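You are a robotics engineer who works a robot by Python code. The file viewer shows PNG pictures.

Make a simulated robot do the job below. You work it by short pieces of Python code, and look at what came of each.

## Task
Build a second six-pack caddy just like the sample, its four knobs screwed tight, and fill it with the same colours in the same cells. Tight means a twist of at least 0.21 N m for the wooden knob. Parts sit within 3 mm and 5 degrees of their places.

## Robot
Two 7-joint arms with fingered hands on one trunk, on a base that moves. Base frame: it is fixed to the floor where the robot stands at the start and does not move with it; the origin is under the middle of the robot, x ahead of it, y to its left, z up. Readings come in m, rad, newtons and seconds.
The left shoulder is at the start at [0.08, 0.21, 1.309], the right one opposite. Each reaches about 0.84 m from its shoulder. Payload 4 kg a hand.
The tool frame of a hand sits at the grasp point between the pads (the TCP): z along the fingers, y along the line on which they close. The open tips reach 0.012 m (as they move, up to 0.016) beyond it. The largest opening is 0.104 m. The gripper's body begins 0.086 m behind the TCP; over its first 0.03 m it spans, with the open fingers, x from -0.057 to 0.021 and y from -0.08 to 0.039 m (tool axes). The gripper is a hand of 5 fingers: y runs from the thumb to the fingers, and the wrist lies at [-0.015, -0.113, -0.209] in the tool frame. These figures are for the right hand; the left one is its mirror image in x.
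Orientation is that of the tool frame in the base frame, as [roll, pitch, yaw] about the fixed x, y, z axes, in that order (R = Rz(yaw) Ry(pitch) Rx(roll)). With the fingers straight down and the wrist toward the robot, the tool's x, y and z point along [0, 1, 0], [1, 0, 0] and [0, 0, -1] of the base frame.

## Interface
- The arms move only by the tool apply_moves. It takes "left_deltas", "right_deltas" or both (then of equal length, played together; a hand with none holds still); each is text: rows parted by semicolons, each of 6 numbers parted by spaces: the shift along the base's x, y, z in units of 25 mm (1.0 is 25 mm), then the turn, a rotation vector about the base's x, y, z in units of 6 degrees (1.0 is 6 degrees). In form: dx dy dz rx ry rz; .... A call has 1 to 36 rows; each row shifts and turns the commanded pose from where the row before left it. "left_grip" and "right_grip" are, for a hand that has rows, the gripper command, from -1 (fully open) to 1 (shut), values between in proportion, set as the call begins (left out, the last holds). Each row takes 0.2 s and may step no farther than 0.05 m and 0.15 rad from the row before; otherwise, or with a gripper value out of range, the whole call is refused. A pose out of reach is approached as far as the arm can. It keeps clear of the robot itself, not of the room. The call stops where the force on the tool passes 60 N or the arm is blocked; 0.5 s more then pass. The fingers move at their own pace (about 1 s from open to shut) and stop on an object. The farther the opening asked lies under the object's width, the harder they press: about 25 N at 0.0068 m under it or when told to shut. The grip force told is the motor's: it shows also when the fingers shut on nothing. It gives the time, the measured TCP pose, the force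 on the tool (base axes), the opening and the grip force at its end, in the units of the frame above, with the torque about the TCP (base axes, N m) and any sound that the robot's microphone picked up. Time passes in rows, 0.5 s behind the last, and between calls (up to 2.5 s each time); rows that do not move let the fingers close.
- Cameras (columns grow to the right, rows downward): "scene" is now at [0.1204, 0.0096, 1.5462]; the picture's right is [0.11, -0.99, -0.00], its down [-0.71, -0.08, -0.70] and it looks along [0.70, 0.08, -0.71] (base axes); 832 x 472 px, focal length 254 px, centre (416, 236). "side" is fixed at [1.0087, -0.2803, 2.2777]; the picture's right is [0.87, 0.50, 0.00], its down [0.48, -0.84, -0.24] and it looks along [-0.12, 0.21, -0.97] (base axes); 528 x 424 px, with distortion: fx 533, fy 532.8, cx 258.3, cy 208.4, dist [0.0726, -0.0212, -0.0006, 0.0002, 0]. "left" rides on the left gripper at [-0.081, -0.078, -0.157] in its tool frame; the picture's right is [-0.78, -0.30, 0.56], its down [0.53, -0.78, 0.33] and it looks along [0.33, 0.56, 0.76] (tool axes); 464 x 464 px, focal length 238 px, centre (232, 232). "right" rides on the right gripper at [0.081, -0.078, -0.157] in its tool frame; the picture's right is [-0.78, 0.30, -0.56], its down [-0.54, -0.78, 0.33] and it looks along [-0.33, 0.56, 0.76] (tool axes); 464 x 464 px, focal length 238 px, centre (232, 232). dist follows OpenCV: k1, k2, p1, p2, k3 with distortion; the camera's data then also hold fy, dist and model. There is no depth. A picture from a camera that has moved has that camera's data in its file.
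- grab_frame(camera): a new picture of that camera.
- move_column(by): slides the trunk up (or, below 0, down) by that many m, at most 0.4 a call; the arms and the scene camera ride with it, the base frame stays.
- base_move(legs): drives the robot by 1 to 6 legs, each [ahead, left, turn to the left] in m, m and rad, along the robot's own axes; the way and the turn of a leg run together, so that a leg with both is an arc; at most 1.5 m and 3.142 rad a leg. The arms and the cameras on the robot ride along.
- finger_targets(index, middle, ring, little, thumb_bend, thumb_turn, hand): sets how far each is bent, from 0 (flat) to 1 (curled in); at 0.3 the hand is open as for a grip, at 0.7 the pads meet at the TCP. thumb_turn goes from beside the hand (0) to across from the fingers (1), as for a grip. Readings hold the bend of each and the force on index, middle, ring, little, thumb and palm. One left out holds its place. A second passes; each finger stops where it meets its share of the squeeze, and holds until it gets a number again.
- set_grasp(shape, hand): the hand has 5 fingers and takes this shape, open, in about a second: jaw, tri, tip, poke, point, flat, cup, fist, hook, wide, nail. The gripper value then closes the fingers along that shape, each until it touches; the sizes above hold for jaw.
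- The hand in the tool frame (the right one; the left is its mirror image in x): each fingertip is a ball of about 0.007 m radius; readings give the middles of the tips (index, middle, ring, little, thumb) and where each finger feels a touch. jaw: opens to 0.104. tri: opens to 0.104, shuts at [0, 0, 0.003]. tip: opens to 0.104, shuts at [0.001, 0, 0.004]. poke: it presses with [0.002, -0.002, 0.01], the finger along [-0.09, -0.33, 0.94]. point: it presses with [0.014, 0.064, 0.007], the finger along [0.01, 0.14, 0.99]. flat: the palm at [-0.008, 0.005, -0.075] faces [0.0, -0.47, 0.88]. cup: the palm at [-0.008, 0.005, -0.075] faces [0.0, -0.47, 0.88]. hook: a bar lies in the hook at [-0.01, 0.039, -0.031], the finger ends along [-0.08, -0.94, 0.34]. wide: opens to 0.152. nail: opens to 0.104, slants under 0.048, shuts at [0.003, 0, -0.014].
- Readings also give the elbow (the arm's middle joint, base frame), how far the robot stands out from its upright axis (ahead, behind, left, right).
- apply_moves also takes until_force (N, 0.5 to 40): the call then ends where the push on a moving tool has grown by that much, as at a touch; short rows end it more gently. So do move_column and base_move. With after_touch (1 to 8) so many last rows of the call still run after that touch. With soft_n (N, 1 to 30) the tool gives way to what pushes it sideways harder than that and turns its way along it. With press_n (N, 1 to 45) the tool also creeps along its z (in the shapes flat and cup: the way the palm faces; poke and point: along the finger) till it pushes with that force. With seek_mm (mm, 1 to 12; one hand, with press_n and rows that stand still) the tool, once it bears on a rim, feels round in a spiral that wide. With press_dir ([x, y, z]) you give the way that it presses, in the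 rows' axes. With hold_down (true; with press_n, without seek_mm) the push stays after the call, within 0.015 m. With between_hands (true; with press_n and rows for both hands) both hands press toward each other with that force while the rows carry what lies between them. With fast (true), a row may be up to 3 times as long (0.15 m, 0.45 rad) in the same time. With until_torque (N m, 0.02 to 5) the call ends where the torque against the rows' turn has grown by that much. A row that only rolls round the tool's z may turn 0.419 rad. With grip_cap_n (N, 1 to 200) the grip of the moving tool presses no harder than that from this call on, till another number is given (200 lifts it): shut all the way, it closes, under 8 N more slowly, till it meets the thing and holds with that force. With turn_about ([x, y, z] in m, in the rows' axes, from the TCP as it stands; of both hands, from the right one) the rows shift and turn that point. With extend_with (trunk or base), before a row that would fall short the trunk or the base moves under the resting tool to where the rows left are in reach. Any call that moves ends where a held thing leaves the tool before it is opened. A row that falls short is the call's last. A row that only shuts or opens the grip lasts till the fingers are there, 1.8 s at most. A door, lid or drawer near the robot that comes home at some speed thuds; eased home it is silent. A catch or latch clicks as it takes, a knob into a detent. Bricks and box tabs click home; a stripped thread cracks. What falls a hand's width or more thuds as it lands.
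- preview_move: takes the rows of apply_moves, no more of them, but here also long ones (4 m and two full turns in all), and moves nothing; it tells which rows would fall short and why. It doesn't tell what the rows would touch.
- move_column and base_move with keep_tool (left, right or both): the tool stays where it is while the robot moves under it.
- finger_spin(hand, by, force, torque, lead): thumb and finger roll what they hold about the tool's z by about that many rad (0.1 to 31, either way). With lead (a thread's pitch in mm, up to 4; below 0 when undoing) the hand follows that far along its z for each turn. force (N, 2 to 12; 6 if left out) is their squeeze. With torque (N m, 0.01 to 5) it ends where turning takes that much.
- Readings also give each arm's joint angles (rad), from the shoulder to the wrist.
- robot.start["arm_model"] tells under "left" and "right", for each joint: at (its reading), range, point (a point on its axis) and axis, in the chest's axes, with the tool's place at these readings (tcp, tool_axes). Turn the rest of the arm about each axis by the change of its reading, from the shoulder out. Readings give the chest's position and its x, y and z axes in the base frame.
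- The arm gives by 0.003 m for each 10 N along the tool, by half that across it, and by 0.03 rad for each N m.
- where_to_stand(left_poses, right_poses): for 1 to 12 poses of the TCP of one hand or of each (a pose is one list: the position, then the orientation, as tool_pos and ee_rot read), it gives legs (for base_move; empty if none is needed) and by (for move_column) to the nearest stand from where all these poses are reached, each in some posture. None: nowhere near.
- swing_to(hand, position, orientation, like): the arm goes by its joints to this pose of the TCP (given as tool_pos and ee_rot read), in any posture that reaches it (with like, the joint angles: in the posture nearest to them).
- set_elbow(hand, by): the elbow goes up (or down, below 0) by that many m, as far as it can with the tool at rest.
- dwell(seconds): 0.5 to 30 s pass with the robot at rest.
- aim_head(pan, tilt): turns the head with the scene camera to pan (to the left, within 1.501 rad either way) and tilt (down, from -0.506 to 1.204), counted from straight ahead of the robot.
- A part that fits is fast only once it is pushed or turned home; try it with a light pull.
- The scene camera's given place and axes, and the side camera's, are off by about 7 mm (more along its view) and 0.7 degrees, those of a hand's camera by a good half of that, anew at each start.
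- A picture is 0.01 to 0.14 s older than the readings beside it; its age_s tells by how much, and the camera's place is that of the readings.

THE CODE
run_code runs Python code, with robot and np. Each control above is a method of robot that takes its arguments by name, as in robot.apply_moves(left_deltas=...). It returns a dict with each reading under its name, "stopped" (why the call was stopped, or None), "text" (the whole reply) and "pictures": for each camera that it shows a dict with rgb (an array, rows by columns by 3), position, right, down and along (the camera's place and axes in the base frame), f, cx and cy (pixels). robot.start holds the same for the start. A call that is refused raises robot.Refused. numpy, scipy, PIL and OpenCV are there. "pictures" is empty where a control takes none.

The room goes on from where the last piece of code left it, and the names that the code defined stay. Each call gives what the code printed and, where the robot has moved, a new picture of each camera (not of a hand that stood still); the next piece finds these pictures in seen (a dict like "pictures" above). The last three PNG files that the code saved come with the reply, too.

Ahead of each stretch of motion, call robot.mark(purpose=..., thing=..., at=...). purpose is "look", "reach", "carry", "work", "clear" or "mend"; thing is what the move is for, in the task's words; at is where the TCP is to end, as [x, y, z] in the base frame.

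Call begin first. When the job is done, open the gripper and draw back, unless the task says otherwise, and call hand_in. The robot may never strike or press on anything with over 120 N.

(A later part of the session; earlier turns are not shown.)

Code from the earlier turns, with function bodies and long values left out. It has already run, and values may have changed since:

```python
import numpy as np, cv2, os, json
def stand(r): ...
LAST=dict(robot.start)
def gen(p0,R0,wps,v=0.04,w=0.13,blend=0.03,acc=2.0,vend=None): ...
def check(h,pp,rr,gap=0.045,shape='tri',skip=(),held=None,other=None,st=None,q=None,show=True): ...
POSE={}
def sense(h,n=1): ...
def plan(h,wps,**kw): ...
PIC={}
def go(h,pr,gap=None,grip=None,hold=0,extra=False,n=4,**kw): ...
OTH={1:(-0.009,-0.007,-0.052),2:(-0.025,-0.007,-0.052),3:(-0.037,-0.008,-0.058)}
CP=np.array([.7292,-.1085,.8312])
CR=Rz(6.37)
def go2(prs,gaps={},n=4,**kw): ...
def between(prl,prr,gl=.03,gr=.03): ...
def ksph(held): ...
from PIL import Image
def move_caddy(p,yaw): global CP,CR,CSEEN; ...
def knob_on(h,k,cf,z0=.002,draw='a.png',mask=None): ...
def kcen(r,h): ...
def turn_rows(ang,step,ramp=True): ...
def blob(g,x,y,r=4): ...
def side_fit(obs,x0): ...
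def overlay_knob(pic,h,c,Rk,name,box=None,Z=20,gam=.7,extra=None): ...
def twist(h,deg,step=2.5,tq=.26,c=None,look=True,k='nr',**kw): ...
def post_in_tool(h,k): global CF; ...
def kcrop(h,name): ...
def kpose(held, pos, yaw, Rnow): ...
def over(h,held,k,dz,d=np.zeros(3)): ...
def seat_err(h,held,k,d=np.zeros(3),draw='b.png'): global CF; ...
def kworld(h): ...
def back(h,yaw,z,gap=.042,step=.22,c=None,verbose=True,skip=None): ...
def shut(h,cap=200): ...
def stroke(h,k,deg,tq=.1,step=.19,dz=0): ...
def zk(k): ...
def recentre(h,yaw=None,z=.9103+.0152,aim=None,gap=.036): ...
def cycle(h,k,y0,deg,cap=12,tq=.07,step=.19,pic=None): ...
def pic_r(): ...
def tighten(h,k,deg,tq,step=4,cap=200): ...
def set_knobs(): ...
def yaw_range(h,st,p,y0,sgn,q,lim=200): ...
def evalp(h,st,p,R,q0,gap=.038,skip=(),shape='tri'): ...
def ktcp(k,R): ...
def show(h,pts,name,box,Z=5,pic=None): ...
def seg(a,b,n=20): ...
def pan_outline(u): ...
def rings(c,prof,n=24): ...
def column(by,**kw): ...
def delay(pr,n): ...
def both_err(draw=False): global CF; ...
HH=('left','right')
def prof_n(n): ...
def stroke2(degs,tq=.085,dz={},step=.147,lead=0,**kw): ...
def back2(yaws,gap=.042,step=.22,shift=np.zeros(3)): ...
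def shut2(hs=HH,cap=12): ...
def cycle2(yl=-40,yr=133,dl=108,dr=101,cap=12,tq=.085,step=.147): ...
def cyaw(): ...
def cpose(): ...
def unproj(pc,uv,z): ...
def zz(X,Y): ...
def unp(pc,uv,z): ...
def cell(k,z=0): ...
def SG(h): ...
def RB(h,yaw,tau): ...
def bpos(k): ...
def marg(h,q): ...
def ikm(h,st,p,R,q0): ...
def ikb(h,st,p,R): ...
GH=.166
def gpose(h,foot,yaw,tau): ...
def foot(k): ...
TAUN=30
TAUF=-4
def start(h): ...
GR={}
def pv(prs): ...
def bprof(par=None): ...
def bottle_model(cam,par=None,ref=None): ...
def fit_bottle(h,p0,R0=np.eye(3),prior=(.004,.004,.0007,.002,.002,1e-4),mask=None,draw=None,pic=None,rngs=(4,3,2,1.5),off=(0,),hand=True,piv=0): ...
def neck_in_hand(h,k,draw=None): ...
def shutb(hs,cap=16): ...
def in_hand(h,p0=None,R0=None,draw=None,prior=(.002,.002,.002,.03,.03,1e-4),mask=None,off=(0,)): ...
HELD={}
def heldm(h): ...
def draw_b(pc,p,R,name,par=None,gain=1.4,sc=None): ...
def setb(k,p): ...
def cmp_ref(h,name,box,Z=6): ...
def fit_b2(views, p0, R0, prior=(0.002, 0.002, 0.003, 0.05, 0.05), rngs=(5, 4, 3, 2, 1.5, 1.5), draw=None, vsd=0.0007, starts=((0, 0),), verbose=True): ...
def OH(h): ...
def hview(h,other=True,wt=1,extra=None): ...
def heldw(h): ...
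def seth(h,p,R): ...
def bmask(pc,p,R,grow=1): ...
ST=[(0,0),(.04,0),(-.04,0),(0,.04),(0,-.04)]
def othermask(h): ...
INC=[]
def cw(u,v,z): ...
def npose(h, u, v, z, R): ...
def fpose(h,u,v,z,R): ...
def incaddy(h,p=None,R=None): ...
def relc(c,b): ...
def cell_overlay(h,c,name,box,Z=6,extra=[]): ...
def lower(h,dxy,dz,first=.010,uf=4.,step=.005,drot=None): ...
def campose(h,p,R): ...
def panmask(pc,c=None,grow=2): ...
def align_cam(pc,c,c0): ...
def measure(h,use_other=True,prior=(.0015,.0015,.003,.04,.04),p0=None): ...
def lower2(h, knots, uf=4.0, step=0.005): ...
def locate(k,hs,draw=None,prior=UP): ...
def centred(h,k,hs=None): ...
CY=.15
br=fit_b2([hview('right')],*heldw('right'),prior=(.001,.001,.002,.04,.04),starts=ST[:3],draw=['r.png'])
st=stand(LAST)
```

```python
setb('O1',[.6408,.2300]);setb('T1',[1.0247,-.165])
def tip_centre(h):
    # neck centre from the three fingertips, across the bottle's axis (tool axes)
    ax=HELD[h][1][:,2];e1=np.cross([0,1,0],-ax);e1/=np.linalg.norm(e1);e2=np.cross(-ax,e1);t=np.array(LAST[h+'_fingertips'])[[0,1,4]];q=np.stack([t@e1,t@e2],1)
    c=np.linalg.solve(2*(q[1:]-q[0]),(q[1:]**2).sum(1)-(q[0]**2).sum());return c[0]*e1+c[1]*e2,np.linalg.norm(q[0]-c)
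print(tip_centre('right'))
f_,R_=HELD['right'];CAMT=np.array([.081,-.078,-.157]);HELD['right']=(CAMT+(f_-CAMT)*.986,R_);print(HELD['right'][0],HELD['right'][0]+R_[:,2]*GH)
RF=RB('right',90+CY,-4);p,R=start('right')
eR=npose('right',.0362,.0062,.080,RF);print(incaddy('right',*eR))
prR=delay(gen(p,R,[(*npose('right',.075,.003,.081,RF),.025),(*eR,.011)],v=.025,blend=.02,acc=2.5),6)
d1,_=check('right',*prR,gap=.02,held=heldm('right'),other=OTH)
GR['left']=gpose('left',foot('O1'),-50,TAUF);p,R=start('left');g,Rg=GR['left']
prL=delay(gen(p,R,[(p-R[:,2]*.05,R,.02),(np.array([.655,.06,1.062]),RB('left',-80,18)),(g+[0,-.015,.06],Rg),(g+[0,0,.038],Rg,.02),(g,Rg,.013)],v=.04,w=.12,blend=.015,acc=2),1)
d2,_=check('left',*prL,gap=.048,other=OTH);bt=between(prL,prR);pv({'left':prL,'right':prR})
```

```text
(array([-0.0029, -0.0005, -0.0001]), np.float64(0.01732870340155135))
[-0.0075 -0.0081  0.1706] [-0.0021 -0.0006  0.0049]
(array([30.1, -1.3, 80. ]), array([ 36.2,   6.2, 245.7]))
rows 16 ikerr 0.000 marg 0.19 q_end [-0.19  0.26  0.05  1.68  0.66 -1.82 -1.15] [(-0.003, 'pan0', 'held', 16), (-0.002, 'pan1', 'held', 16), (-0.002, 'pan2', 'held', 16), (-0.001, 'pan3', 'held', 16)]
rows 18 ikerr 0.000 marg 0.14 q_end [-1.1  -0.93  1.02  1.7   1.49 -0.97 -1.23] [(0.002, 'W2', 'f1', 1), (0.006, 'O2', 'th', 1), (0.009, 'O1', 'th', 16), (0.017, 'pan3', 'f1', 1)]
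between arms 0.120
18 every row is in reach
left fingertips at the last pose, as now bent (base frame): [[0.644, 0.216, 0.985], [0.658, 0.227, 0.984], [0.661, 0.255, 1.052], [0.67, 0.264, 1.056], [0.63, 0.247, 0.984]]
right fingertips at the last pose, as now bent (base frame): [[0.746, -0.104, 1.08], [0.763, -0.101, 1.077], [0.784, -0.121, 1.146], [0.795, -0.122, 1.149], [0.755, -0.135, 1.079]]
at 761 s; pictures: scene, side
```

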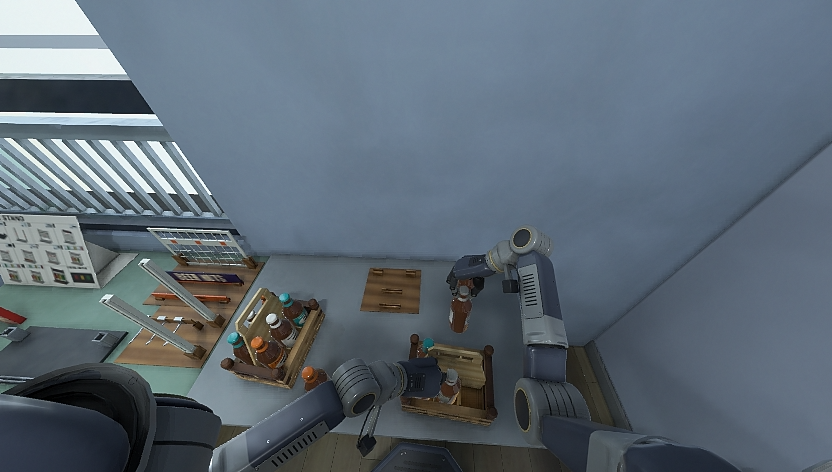

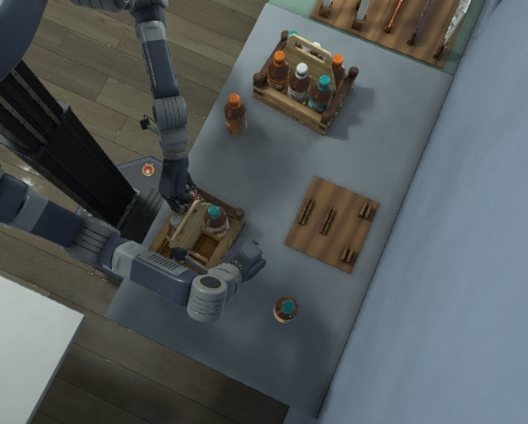

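```python
p,R=start('left')
prL=delay(gen(p,R,[(p-R[:,2]*.056+[0,.002,0],R,.02),(np.array([.652,.06,1.064]),RB('left',-80,18)),(g+[0,0,.055],Rg)],v=.04,w=.12,blend=.015,acc=2),1)
d2,_=check('left',*prL,gap=.042,other=OTH);bt=between(prL,prR);assert d2>.002 and bt>.05
robot.mark(purpose='carry',thing='white bottle',at=[float(x) for x in eR[0]-[0,0,.08]])
r=go2({'left':prL,'right':prR},gaps={'left':.042})
print(tip_centre('right'))
cs,b,f,n=measure('right',use_other=False,prior=(.0008,.0008,.002,.04,.04))
cell_overlay('right',cs['right'],'k.png',(60,200,280,400),4)
```

```text
rows 14 ikerr 0.000 marg 0.10 q_end [-1.11 -1.05  1.09  1.85  1.54 -1.02 -1.12] [(0.003, 'O2', 'th', 1), (0.004, 'W2', 'f1', 1), (0.017, 'pan3', 'f1', 1), (0.017, 'pan4', 'f1', 1)]
between arms 0.121
t 766.1 stop None left [0.6413 0.2338 1.044 ] yaw -49.95 z [-0.0524 -0.0448 -0.9976] F [0.6, 0.0, 0.2] T [-0.03, -0.01, 0.01] gap 0.04 gf 0.1
  q [-1.012, -0.881, 1.178, 1.843, 1.419, -1.203, -1.147] elbow [0.2894, 0.3116, 1.2734] chest [0.3727, -0.0867, 1.458] ff [0.0, 0.0, 0.0, 0.1, 0.0, 0.1] tips [[-0.0088, 0.0279, 0.004], [0.0073, 0.0278, 0.004], [0.0249, -0.0073, -0.0547], [0.036, -0.0087, -0.0629], [-0.0003, -0.0287, 0.0029]]
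  cam-pose [0.6415 0.2334 1.0438] err mm [ 0.5  3.3 -0.2] rot [ 0.0001 -0.0012  0.0029]
t 766.1 stop None right [ 0.7541 -0.117   1.083 ] yaw 90.49 z [-0.0689 -0.0012 -0.9976] F [0.8, -0.1, -4.5] T [-0.01, -0.04, 0.04] gap 0.0156 gf 15.9
  q [-0.176, 0.255, 0.04, 1.691, 0.66, -1.822, -1.162] elbow [0.5173, -0.2822, 1.164] chest [0.3727, -0.0867, 1.458] ff [6.8, 10.3, 0.1, 0.0, 13.8, 0.1] tips [[0.01, 0.0118, 0.0036], [-0.0094, 0.0154, 0.0036], [-0.0244, -0.0041, -0.0659], [-0.0361, -0.0052, -0.0697], [0.0012, -0.0168, 0.0028]]
  cam-pose [ 0.7543 -0.1172  1.0819] err mm [-0.4 -0.4 -1.2] rot [-0.0001  0.002   0.0045]
(array([-0.0021,  0.0001, -0.0001]), np.float64(0.01706558134608178))
    124 [ 0.7196 -0.1238  0.8334] [-0.0165 -0.0178  0.1323]
frame [ 0.7196 -0.1238  0.8335] [-0.0534 -0.0583  0.1276] scores [124]
bottle foot [ 0.7506 -0.1328  0.9091] top leans deg [1.81 5.48] scores [56, 56, 56, 56, 56] alt [[0.0, 0.0, -0.0], [0.2, 0.2, -0.0]] offs []
   neck in tool mm [-2.   0.3  7.5] foot in tool [ -8.6 -15.5 172.6]
in caddy: foot [31.1 -9.2 75.6] neck [ 36.5   6.5 240.8]
at 766 s; pictures: scene, right, left, side, fr.png, br.png, k.png
```

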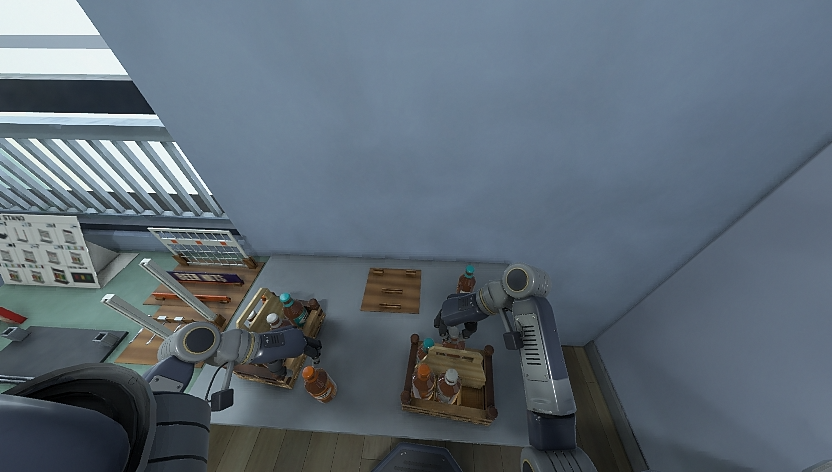

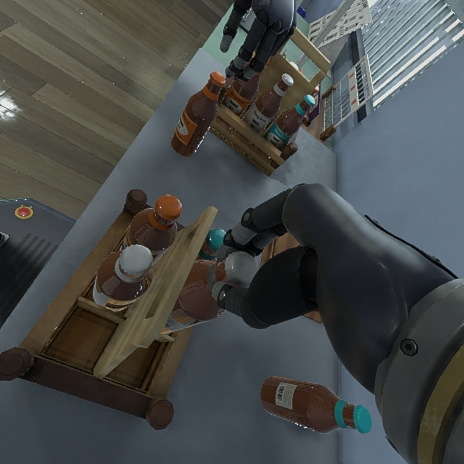

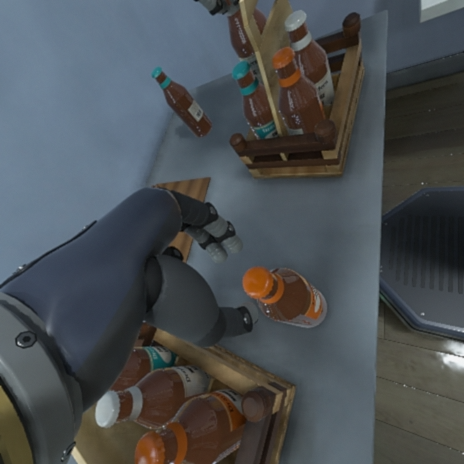

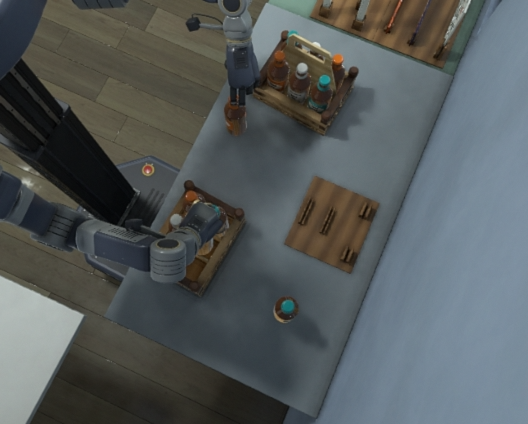

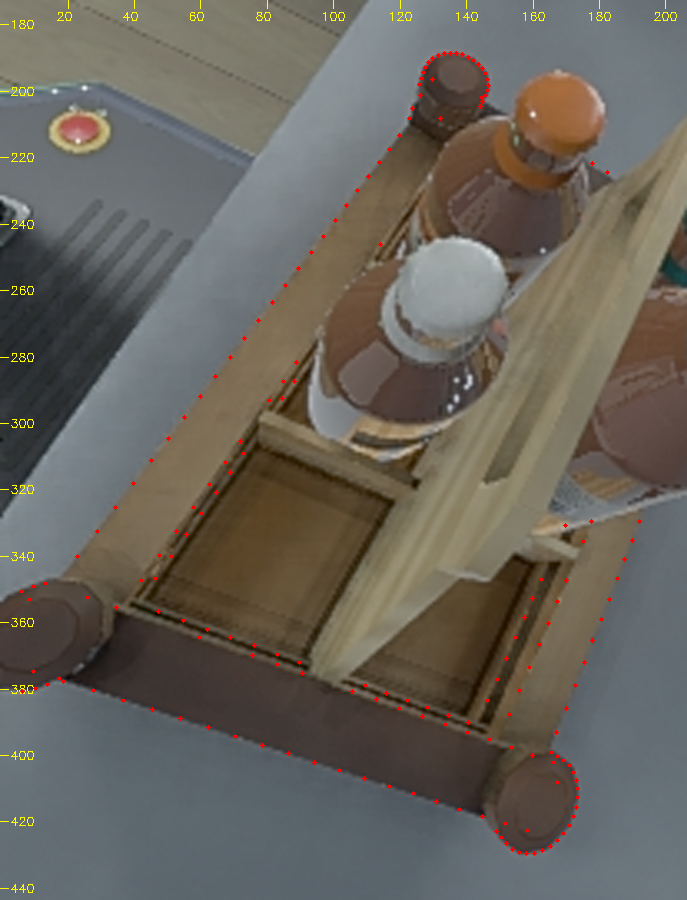

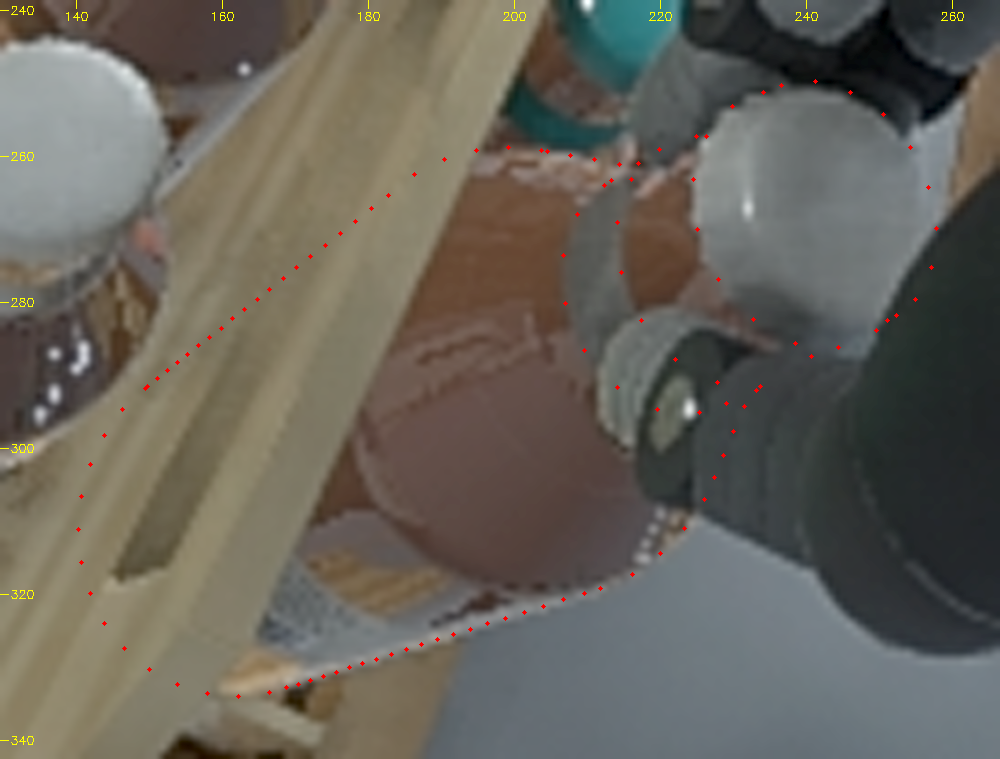

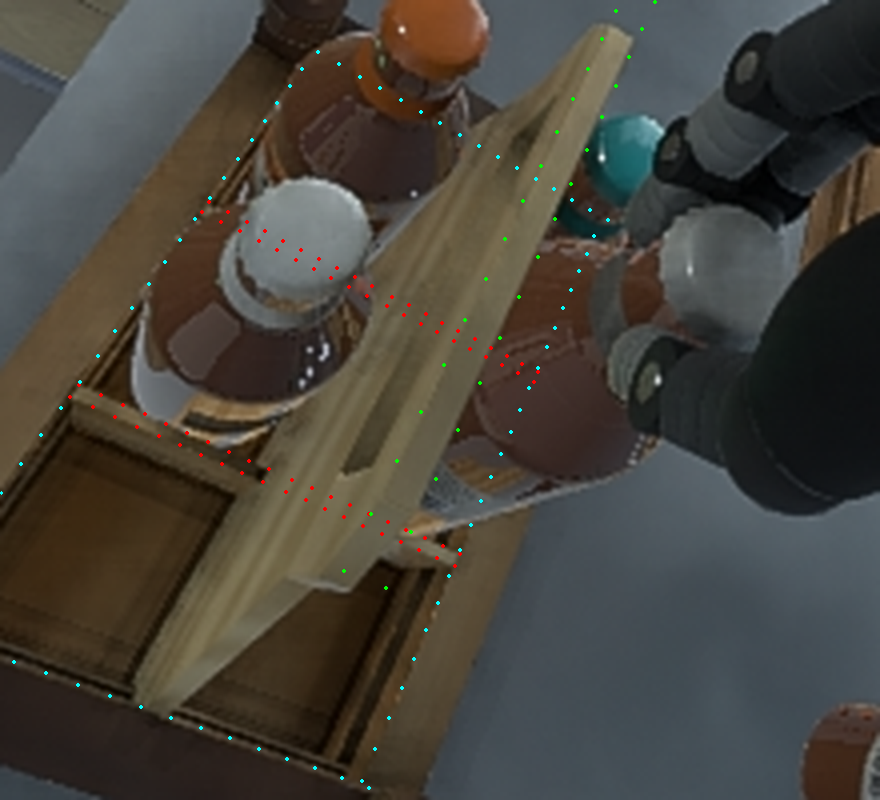

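```python
p,R=start('right');robot.mark(purpose='carry',thing='white bottle',at=[float(x) for x in p-[0,0,.076]])
r=go('right',gen(p,R,[(p+CR@[.003,.0045,-.002],R)],v=.003,acc=1),extra=True);PIC['left']=sense('left',4)
print(tip_centre('right'))
cs,b,f,n=measure('right',use_other=False,prior=(.0008,.0008,.002,.04,.04))
cs,b2,f2,n2=measure('right',use_other=True,prior=(.0008,.0008,.002,.04,.04))
```

```text
t 767.1 stop None right [ 0.7582 -0.1138  1.0803] yaw 90.49 z [-0.0699 -0.0012 -0.9976] F [0.1, 1.4, -4.8] T [0.02, -0.03, 0.02] gap 0.0156 gf 15.7
  q [-0.182, 0.267, 0.037, 1.67, 0.656, -1.808, -1.161] elbow [0.5192, -0.2788, 1.1603] chest [0.3727, -0.0867, 1.458] ff [6.7, 10.2, 0.0, 0.0, 13.7, 0.0] tips [[0.01, 0.0118, 0.0036], [-0.0094, 0.0154, 0.0036], [-0.0244, -0.0041, -0.0659], [-0.0361, -0.0052, -0.0697], [0.0012, -0.0168, 0.0028]]
  cam-pose [ 0.758  -0.1135  1.0807] yaw 90.54 err mm [ 0.7 -0.8  0.8] rot [-0.0009 -0.0017  0.0023]
(array([-0.0021,  0.0002, -0.0001]), np.float64(0.017039302916089908))
    125 [ 0.7201 -0.1244  0.8344] [-0.0175 -0.0299  0.3073]
frame [ 0.7201 -0.1244  0.8345] [-0.0496 -0.0885  0.2936] scores [125]
bottle foot [ 0.7534 -0.1283  0.9068] top leans deg [2.18 5.48] scores [57, 57, 57, 57, 57] alt [[0.0, 0.0, -0.0], [0.0, 0.0, -0.0]] offs []
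   neck in tool mm [-2.3  1.   8.6] foot in tool [ -7.5 -14.6 173.8]
in caddy: foot [33.4 -4.2 72.2] neck [ 40.1  11.5 237.4]
    125 [ 0.7201 -0.1244  0.8344] [-0.0175 -0.0299  0.3073]
frame [ 0.7201 -0.1244  0.8345] [-0.0496 -0.0885  0.2936] scores [125]
    146 [ 0.7201 -0.125   0.8325] [-0.0061 -0.023   0.0451]
frame [ 0.7201 -0.1251  0.8324] [-0.0274 -0.06    0.0572] scores [146]
bottle foot [ 0.7517 -0.1294  0.9085] top leans deg [2.6  5.59] scores [92, 92, 91, 91, 91] alt [[-0.0, 0.0, -0.0], [0.0, 0.0, -0.0]] offs [[-0.0, -0.3, 0.5]]
   neck in tool mm [-1.7  0.3  7.1] foot in tool [ -5.6 -15.7 172.3]
in caddy: foot [31.7 -5.2 73.9] neck [ 39.6  10.8 238.9]
at 767 s; pictures: scene, right, side, fl.png, br.png, bl.png
```

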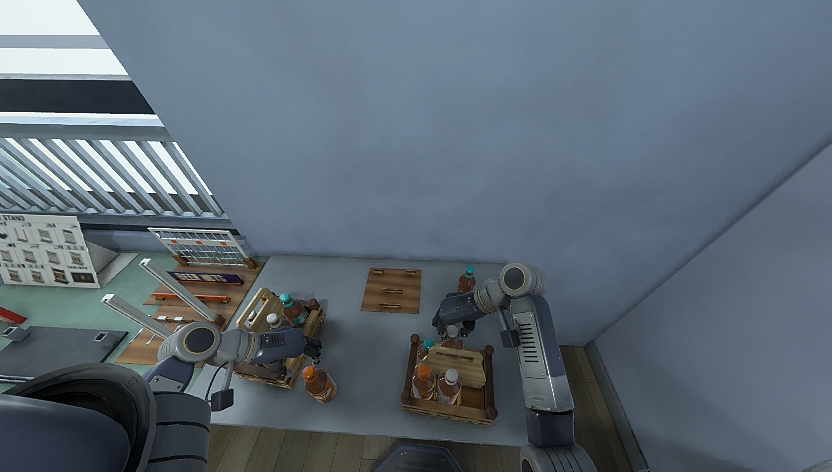

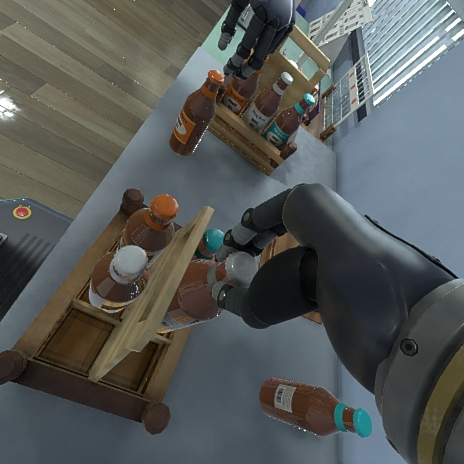

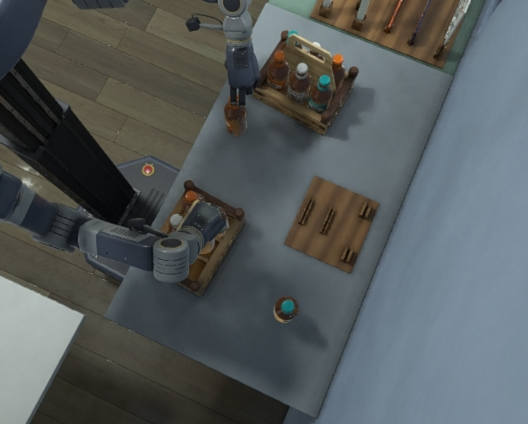

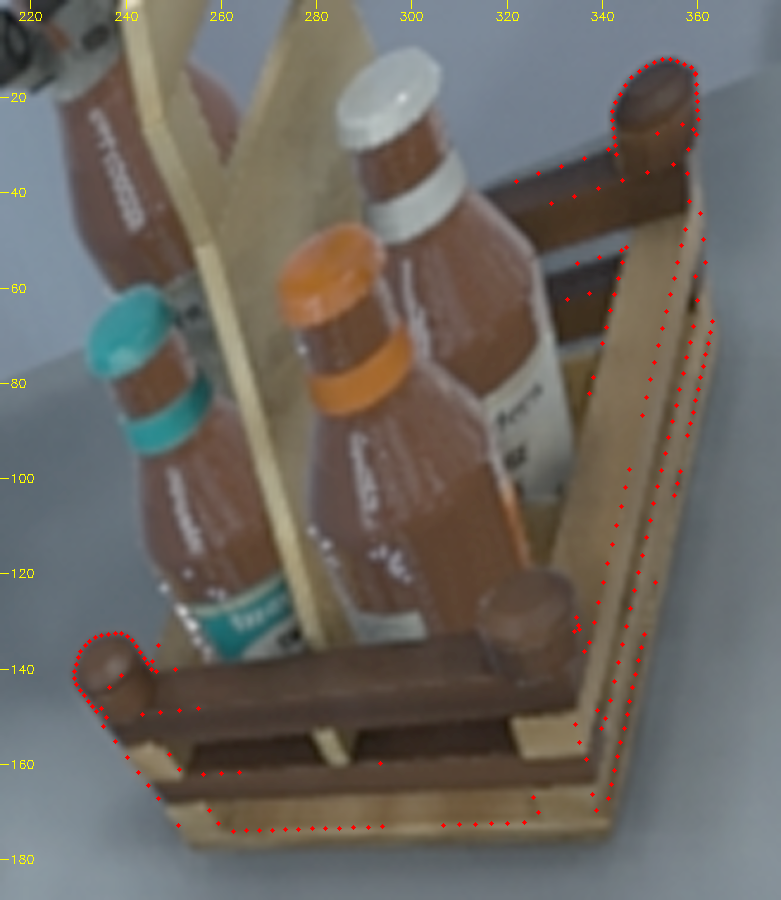

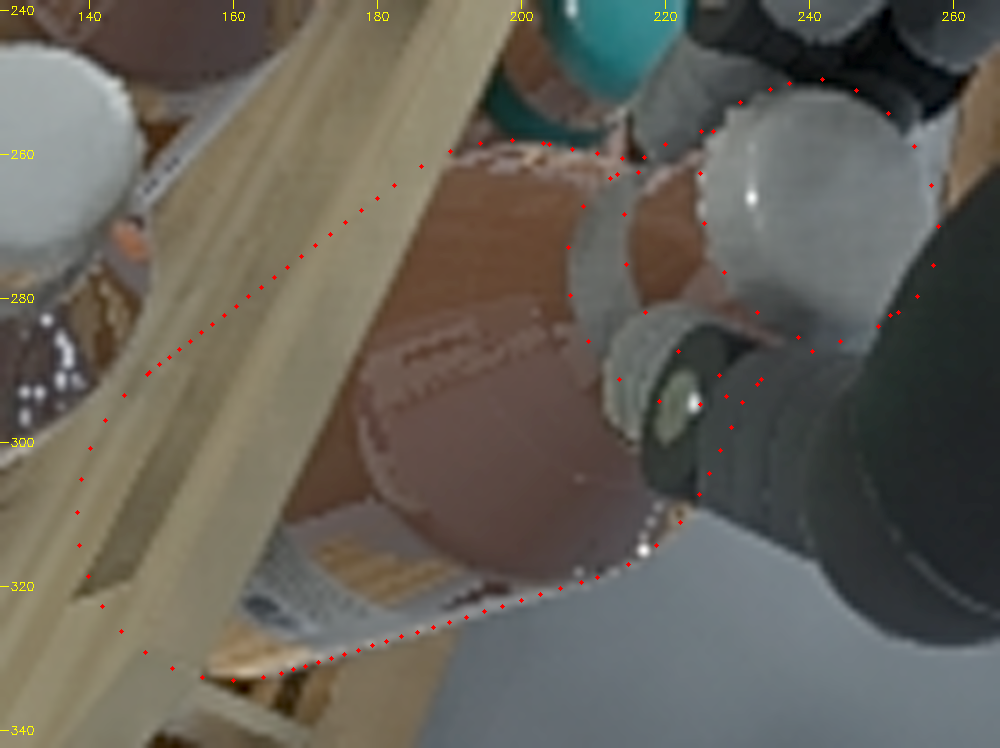

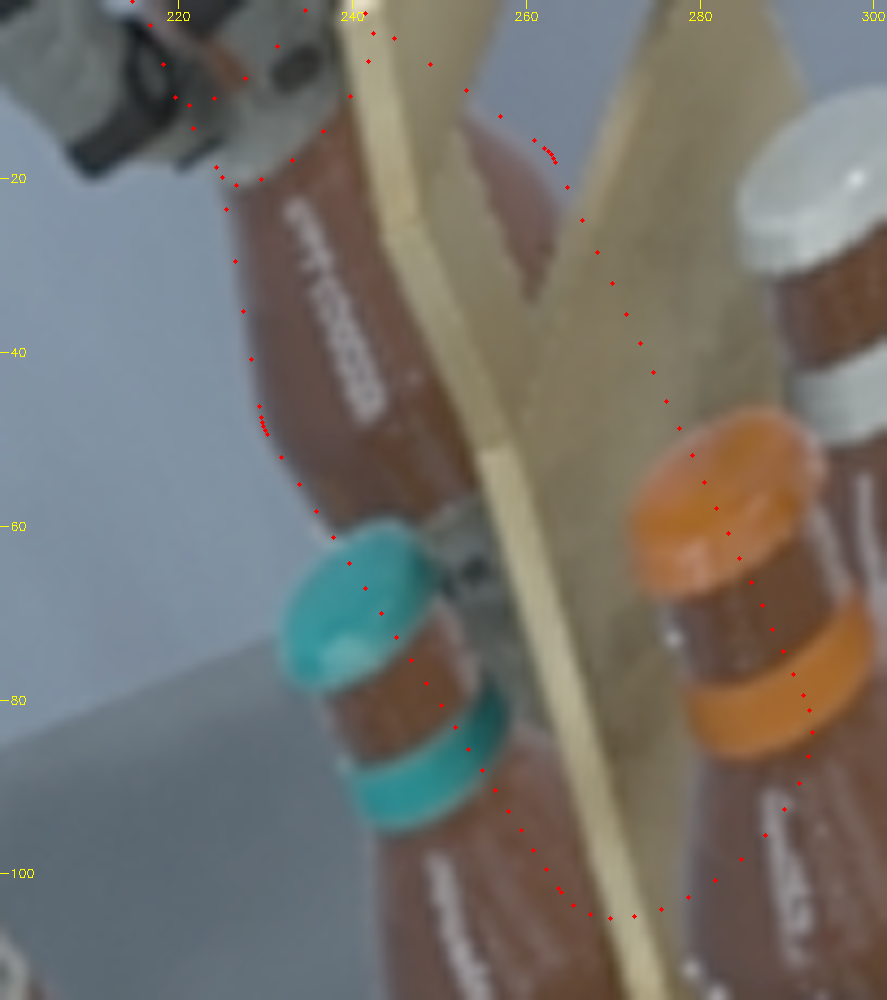

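```python
robot.mark(purpose='carry',thing='white bottle',at=[float(x) for x in POSE['right'][0]+[-.004,-.01,-.073]])
r=lower2('right',[(.004,0,.0042),(.016,-.0003,.0040),(.060,-.0038,-.0100),(.084,-.0038,-.0102)],step=.004)
for h in HH: Image.fromarray(np.asarray(PIC[h]['rgb']).astype(np.uint8)).resize((928,928),Image.BICUBIC).save(h[0]+'.png')
```

```text
t 771.7 stop stopped in row 20 (right hand): the force on the tool changed by as much as was asked; the commanded pose now lies on the row's line, as far along as the tool got right [ 0.7534 -0.1217  1.0073] yaw 90.49 z [-0.0699 -0.     -0.9976] F [0.3, 0.5, -2.2] T [0.09, -0.02, -0.02] gap 0.0163 gf 15.6
  q [-0.161, 0.173, 0.038, 1.524, 0.644, -1.63, -1.325] elbow [0.4916, -0.2839, 1.158] chest [0.373, -0.0867, 1.4579] ff [3.9, 10.7, 0.0, 0.0, 13.4, 0.0] tips [[0.0082, 0.0106, 0.0033], [-0.01, 0.0158, 0.0031], [-0.0244, -0.0041, -0.0659], [-0.0361, -0.0052, -0.0697], [0.0003, -0.0177, 0.003]]
  went mm [ -5.   -8.8 -72.9] foot, neck (array([ 26.2, -14.3,   3.3]), array([ 33.9,   1.6, 168.3]))
at 772 s; pictures: scene, right, side, l.png, r.png
```

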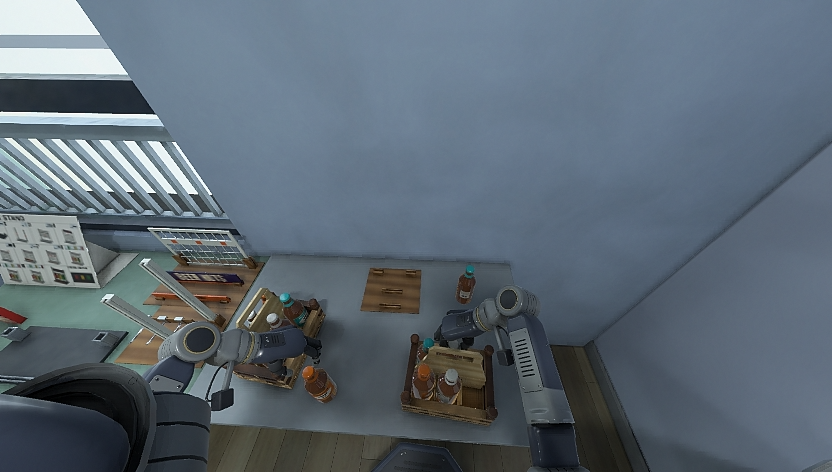

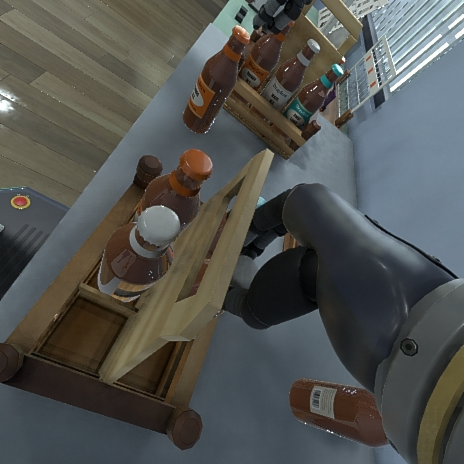

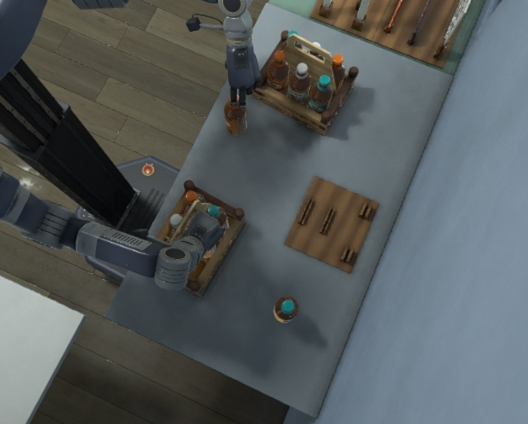

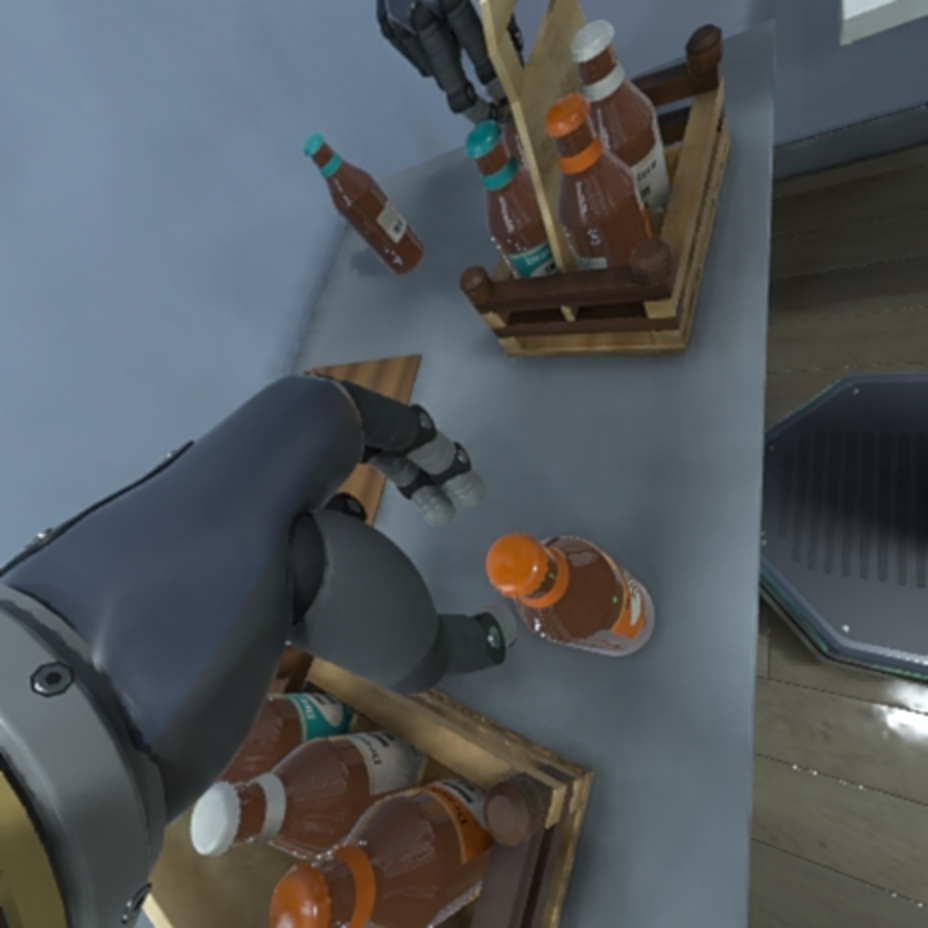

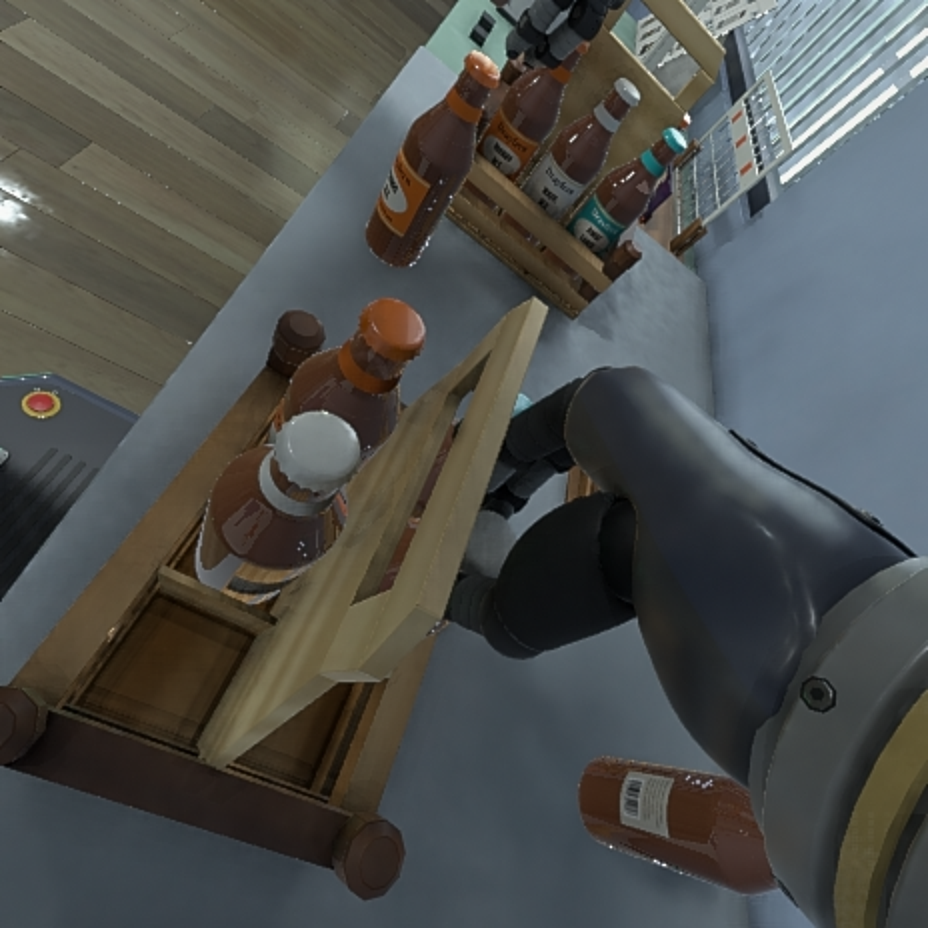

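```python
setb('W1',cell('FM'));INC.append('W1');HR=HELD.pop('right')
o1=locate('O1',('left','right'),['l.png',None]);o1=locate('O1',('left',));t1=locate('T1',('left','right'));st=stand(LAST)
for y in (30,45,60,75,90):
    p,R=gpose('right',foot('T1'),y,TAUN);o=evalp('right',st,p,R,np.array(LAST['right_joint angles']),gap=.048,skip=('T1',));print(y,o[:3],np.round(o[3],2))
```

```text
bottle foot [0.6407 0.2276 0.8195] top leans deg [-0.12  0.2 ] scores [306] alt [] offs [[-0.9, 0.8, 0.2]]
bottle foot [0.6408 0.2276 0.8193] top leans deg [-0.09  0.19] scores [139] alt [] offs []
bottle foot [ 1.0257 -0.1689  0.8192] top leans deg [0.02 0.01] scores [211] alt [] offs [[0.9, 3.9, -2.2]]
30 (0.0, 0.67, [(0.064, 'pan5', 'fore'), (0.103, 'T2', 'cam'), (0.112, 'W1', 'cam')]) [-0.35  0.58  0.09  0.87 -0.47 -0.72 -0.17]
45 (0.0, 0.74, [(0.065, 'pan5', 'fore'), (0.087, 'W1', 'cam'), (0.099, 'T2', 'cam')]) [-0.26  0.53  0.09  0.94 -0.09 -0.66 -0.7 ]
60 (0.0, 0.74, [(0.074, 'pan5', 'fore'), (0.086, 'W1', 'cam'), (0.116, 'pan4', 'cam')]) [-0.17  0.53  0.08  0.94  0.3  -0.71 -1.24]
75 (0.0, 0.66, [(0.088, 'pan5', 'fore'), (0.109, 'W1', 'cam'), (0.12, 'pan4', 'cam')]) [-0.1   0.58  0.1   0.86  0.57 -0.85 -1.7 ]
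90 (0.0, 0.5, [(0.109, 'pan5', 'fore'), (0.144, 'pan4', 'cam'), (0.147, 'Kfr', 'cam')]) [-0.03  0.68  0.12  0.7   0.71 -1.02 -2.05]
at 772 s; pictures: l.png
```

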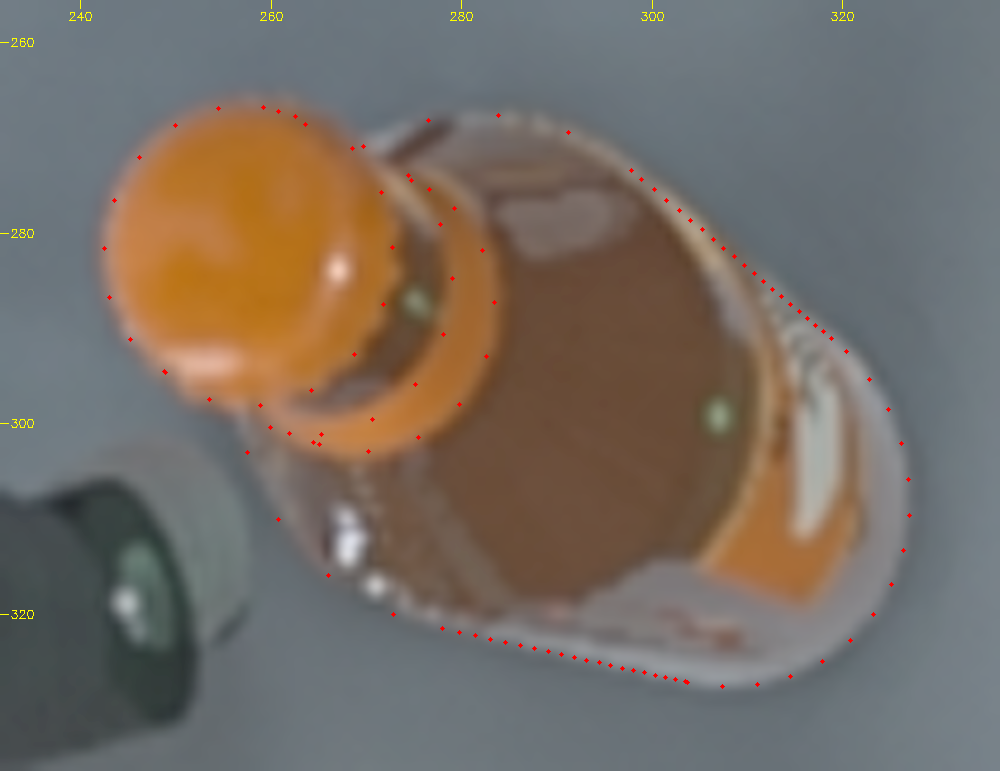

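```python
setb('O1',[.6407,.2283]);setb('T1',[1.0255,-.1652])
YT=72;exr=np.array([np.sin(np.radians(YT)),-np.cos(np.radians(YT)),0])   # toward the middle finger's side
GR['right']=gpose('right',foot('T1')-.0012*exr,YT,TAUN);GR['left']=gpose('left',foot('O1')-[0,0,.002],-50,TAUF)
p,R=start('right');g,Rg=GR['right']
prR=delay(gen(p,R,[(p+[.004,0,.045],R,.02),(np.array([.87,-.145,1.068]),RB('right',84,8)),(g-Rg[:,2]*.07+[0,0,.004],Rg),(g-Rg[:,2]*.04,Rg,.02),(g,Rg,.012)],v=.04,w=.12,blend=.015,acc=2),1)
d1,_=check('right',*prR,gap=.042,other=OTH)
prL=plan('left',[(GR['left'][0]+[0,0,.035],GR['left'][1]),GR['left']],v=.012,acc=1.5,blend=.008);d2,_=check('left',*prL,gap=.048,other=OTH);assert min(d1,d2)>.002
robot.mark(purpose='reach',thing='teal bottle and orange bottle',at=[float(x) for x in GR['right'][0]])
r=go2({'left':delay(prL,len(prR[0])-len(prL[0])),'right':prR},gaps={'right':.043,'left':.048})
nL=centred('left','O1');nR=centred('right','T1')
```

```text
rows 17 ikerr 0.000 marg 0.28 q_end [-0.1   0.56  0.08  0.88  0.53 -0.82 -1.61] [(0.005, 'W1', 'th', 1), (0.006, 'T1', 'f1', 15), (0.006, 'T2', 'f1', 1), (0.012, 'pan5', 'f0', 1)]
rows 7 ikerr 0.000 marg 0.28 q_end [-1.01 -0.8   1.08  1.69  1.37 -1.11 -1.26] [(0.009, 'O1', 'th', 4), (0.097, 'sam_k00', 'th', 7), (0.107, 'sb00', 'palm', 7), (0.108, 'sam_s0', 'th', 7)]
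t 777.0 stop None left [0.6394 0.2298 0.9873] yaw -49.95 z [-0.0524 -0.0448 -0.9976] F [0.9, -0.1, -0.6] T [-0.01, 0.01, 0.02] gap 0.0456 gf 0.1
  q [-0.984, -0.799, 1.073, 1.707, 1.367, -1.115, -1.262] elbow [0.2937, 0.2948, 1.2533] chest [0.3729, -0.0868, 1.458] ff [0.1, 0.0, 0.1, 0.1, 0.0, 0.0] tips [[-0.0089, 0.0304, 0.0037], [0.0078, 0.0304, 0.0038], [0.0249, -0.0073, -0.0547], [0.036, -0.0087, -0.0629], [-0.0001, -0.032, 0.0027]]
  cam-pose [0.6391 0.2282 0.9869] err mm [-1.8 -0.2 -0.1] rot [-0.0008 -0.002   0.0025]
t 777.0 stop None right [ 1.0232 -0.1658  0.9874] yaw 71.99 z [ 0.4768 -0.1545 -0.8653] F [0.6, -0.2, 0.5] T [0.02, 0.02, 0.02] gap 0.0436 gf 0.0
  q [-0.086, 0.559, 0.051, 0.895, 0.541, -0.819, -1.6] elbow [0.6001, -0.275, 1.193] chest [0.3729, -0.0868, 1.458] ff [0.0, 0.0, 0.0, 0.0, 0.1, 0.0] tips [[0.0082, 0.029, 0.0034], [-0.0093, 0.0282, 0.0038], [-0.0246, -0.0068, -0.0562], [-0.0364, -0.0076, -0.0618], [-0.0001, -0.0299, 0.0024]]
  cam-pose [ 1.0244 -0.1651  0.987 ] err mm [ 1.4 -0.7 -1.6] rot [-0.0011 -0.0021  0.0002]
bottle foot [0.6394 0.2283 0.82  ] top leans deg [-0.14  0.03] scores [122] alt [] offs []
   neck off the pinch: x 0.2 y -0.2 z 2.1 mm
bottle foot [ 1.0261 -0.1646  0.818 ] top leans deg [ 0.07 -0.04] scores [128] alt [] offs []
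   neck off the pinch: x -0.2 y 1.0 z -0.4 mm
at 777 s; pictures: scene, right, left, side, bl.png, br.png
```

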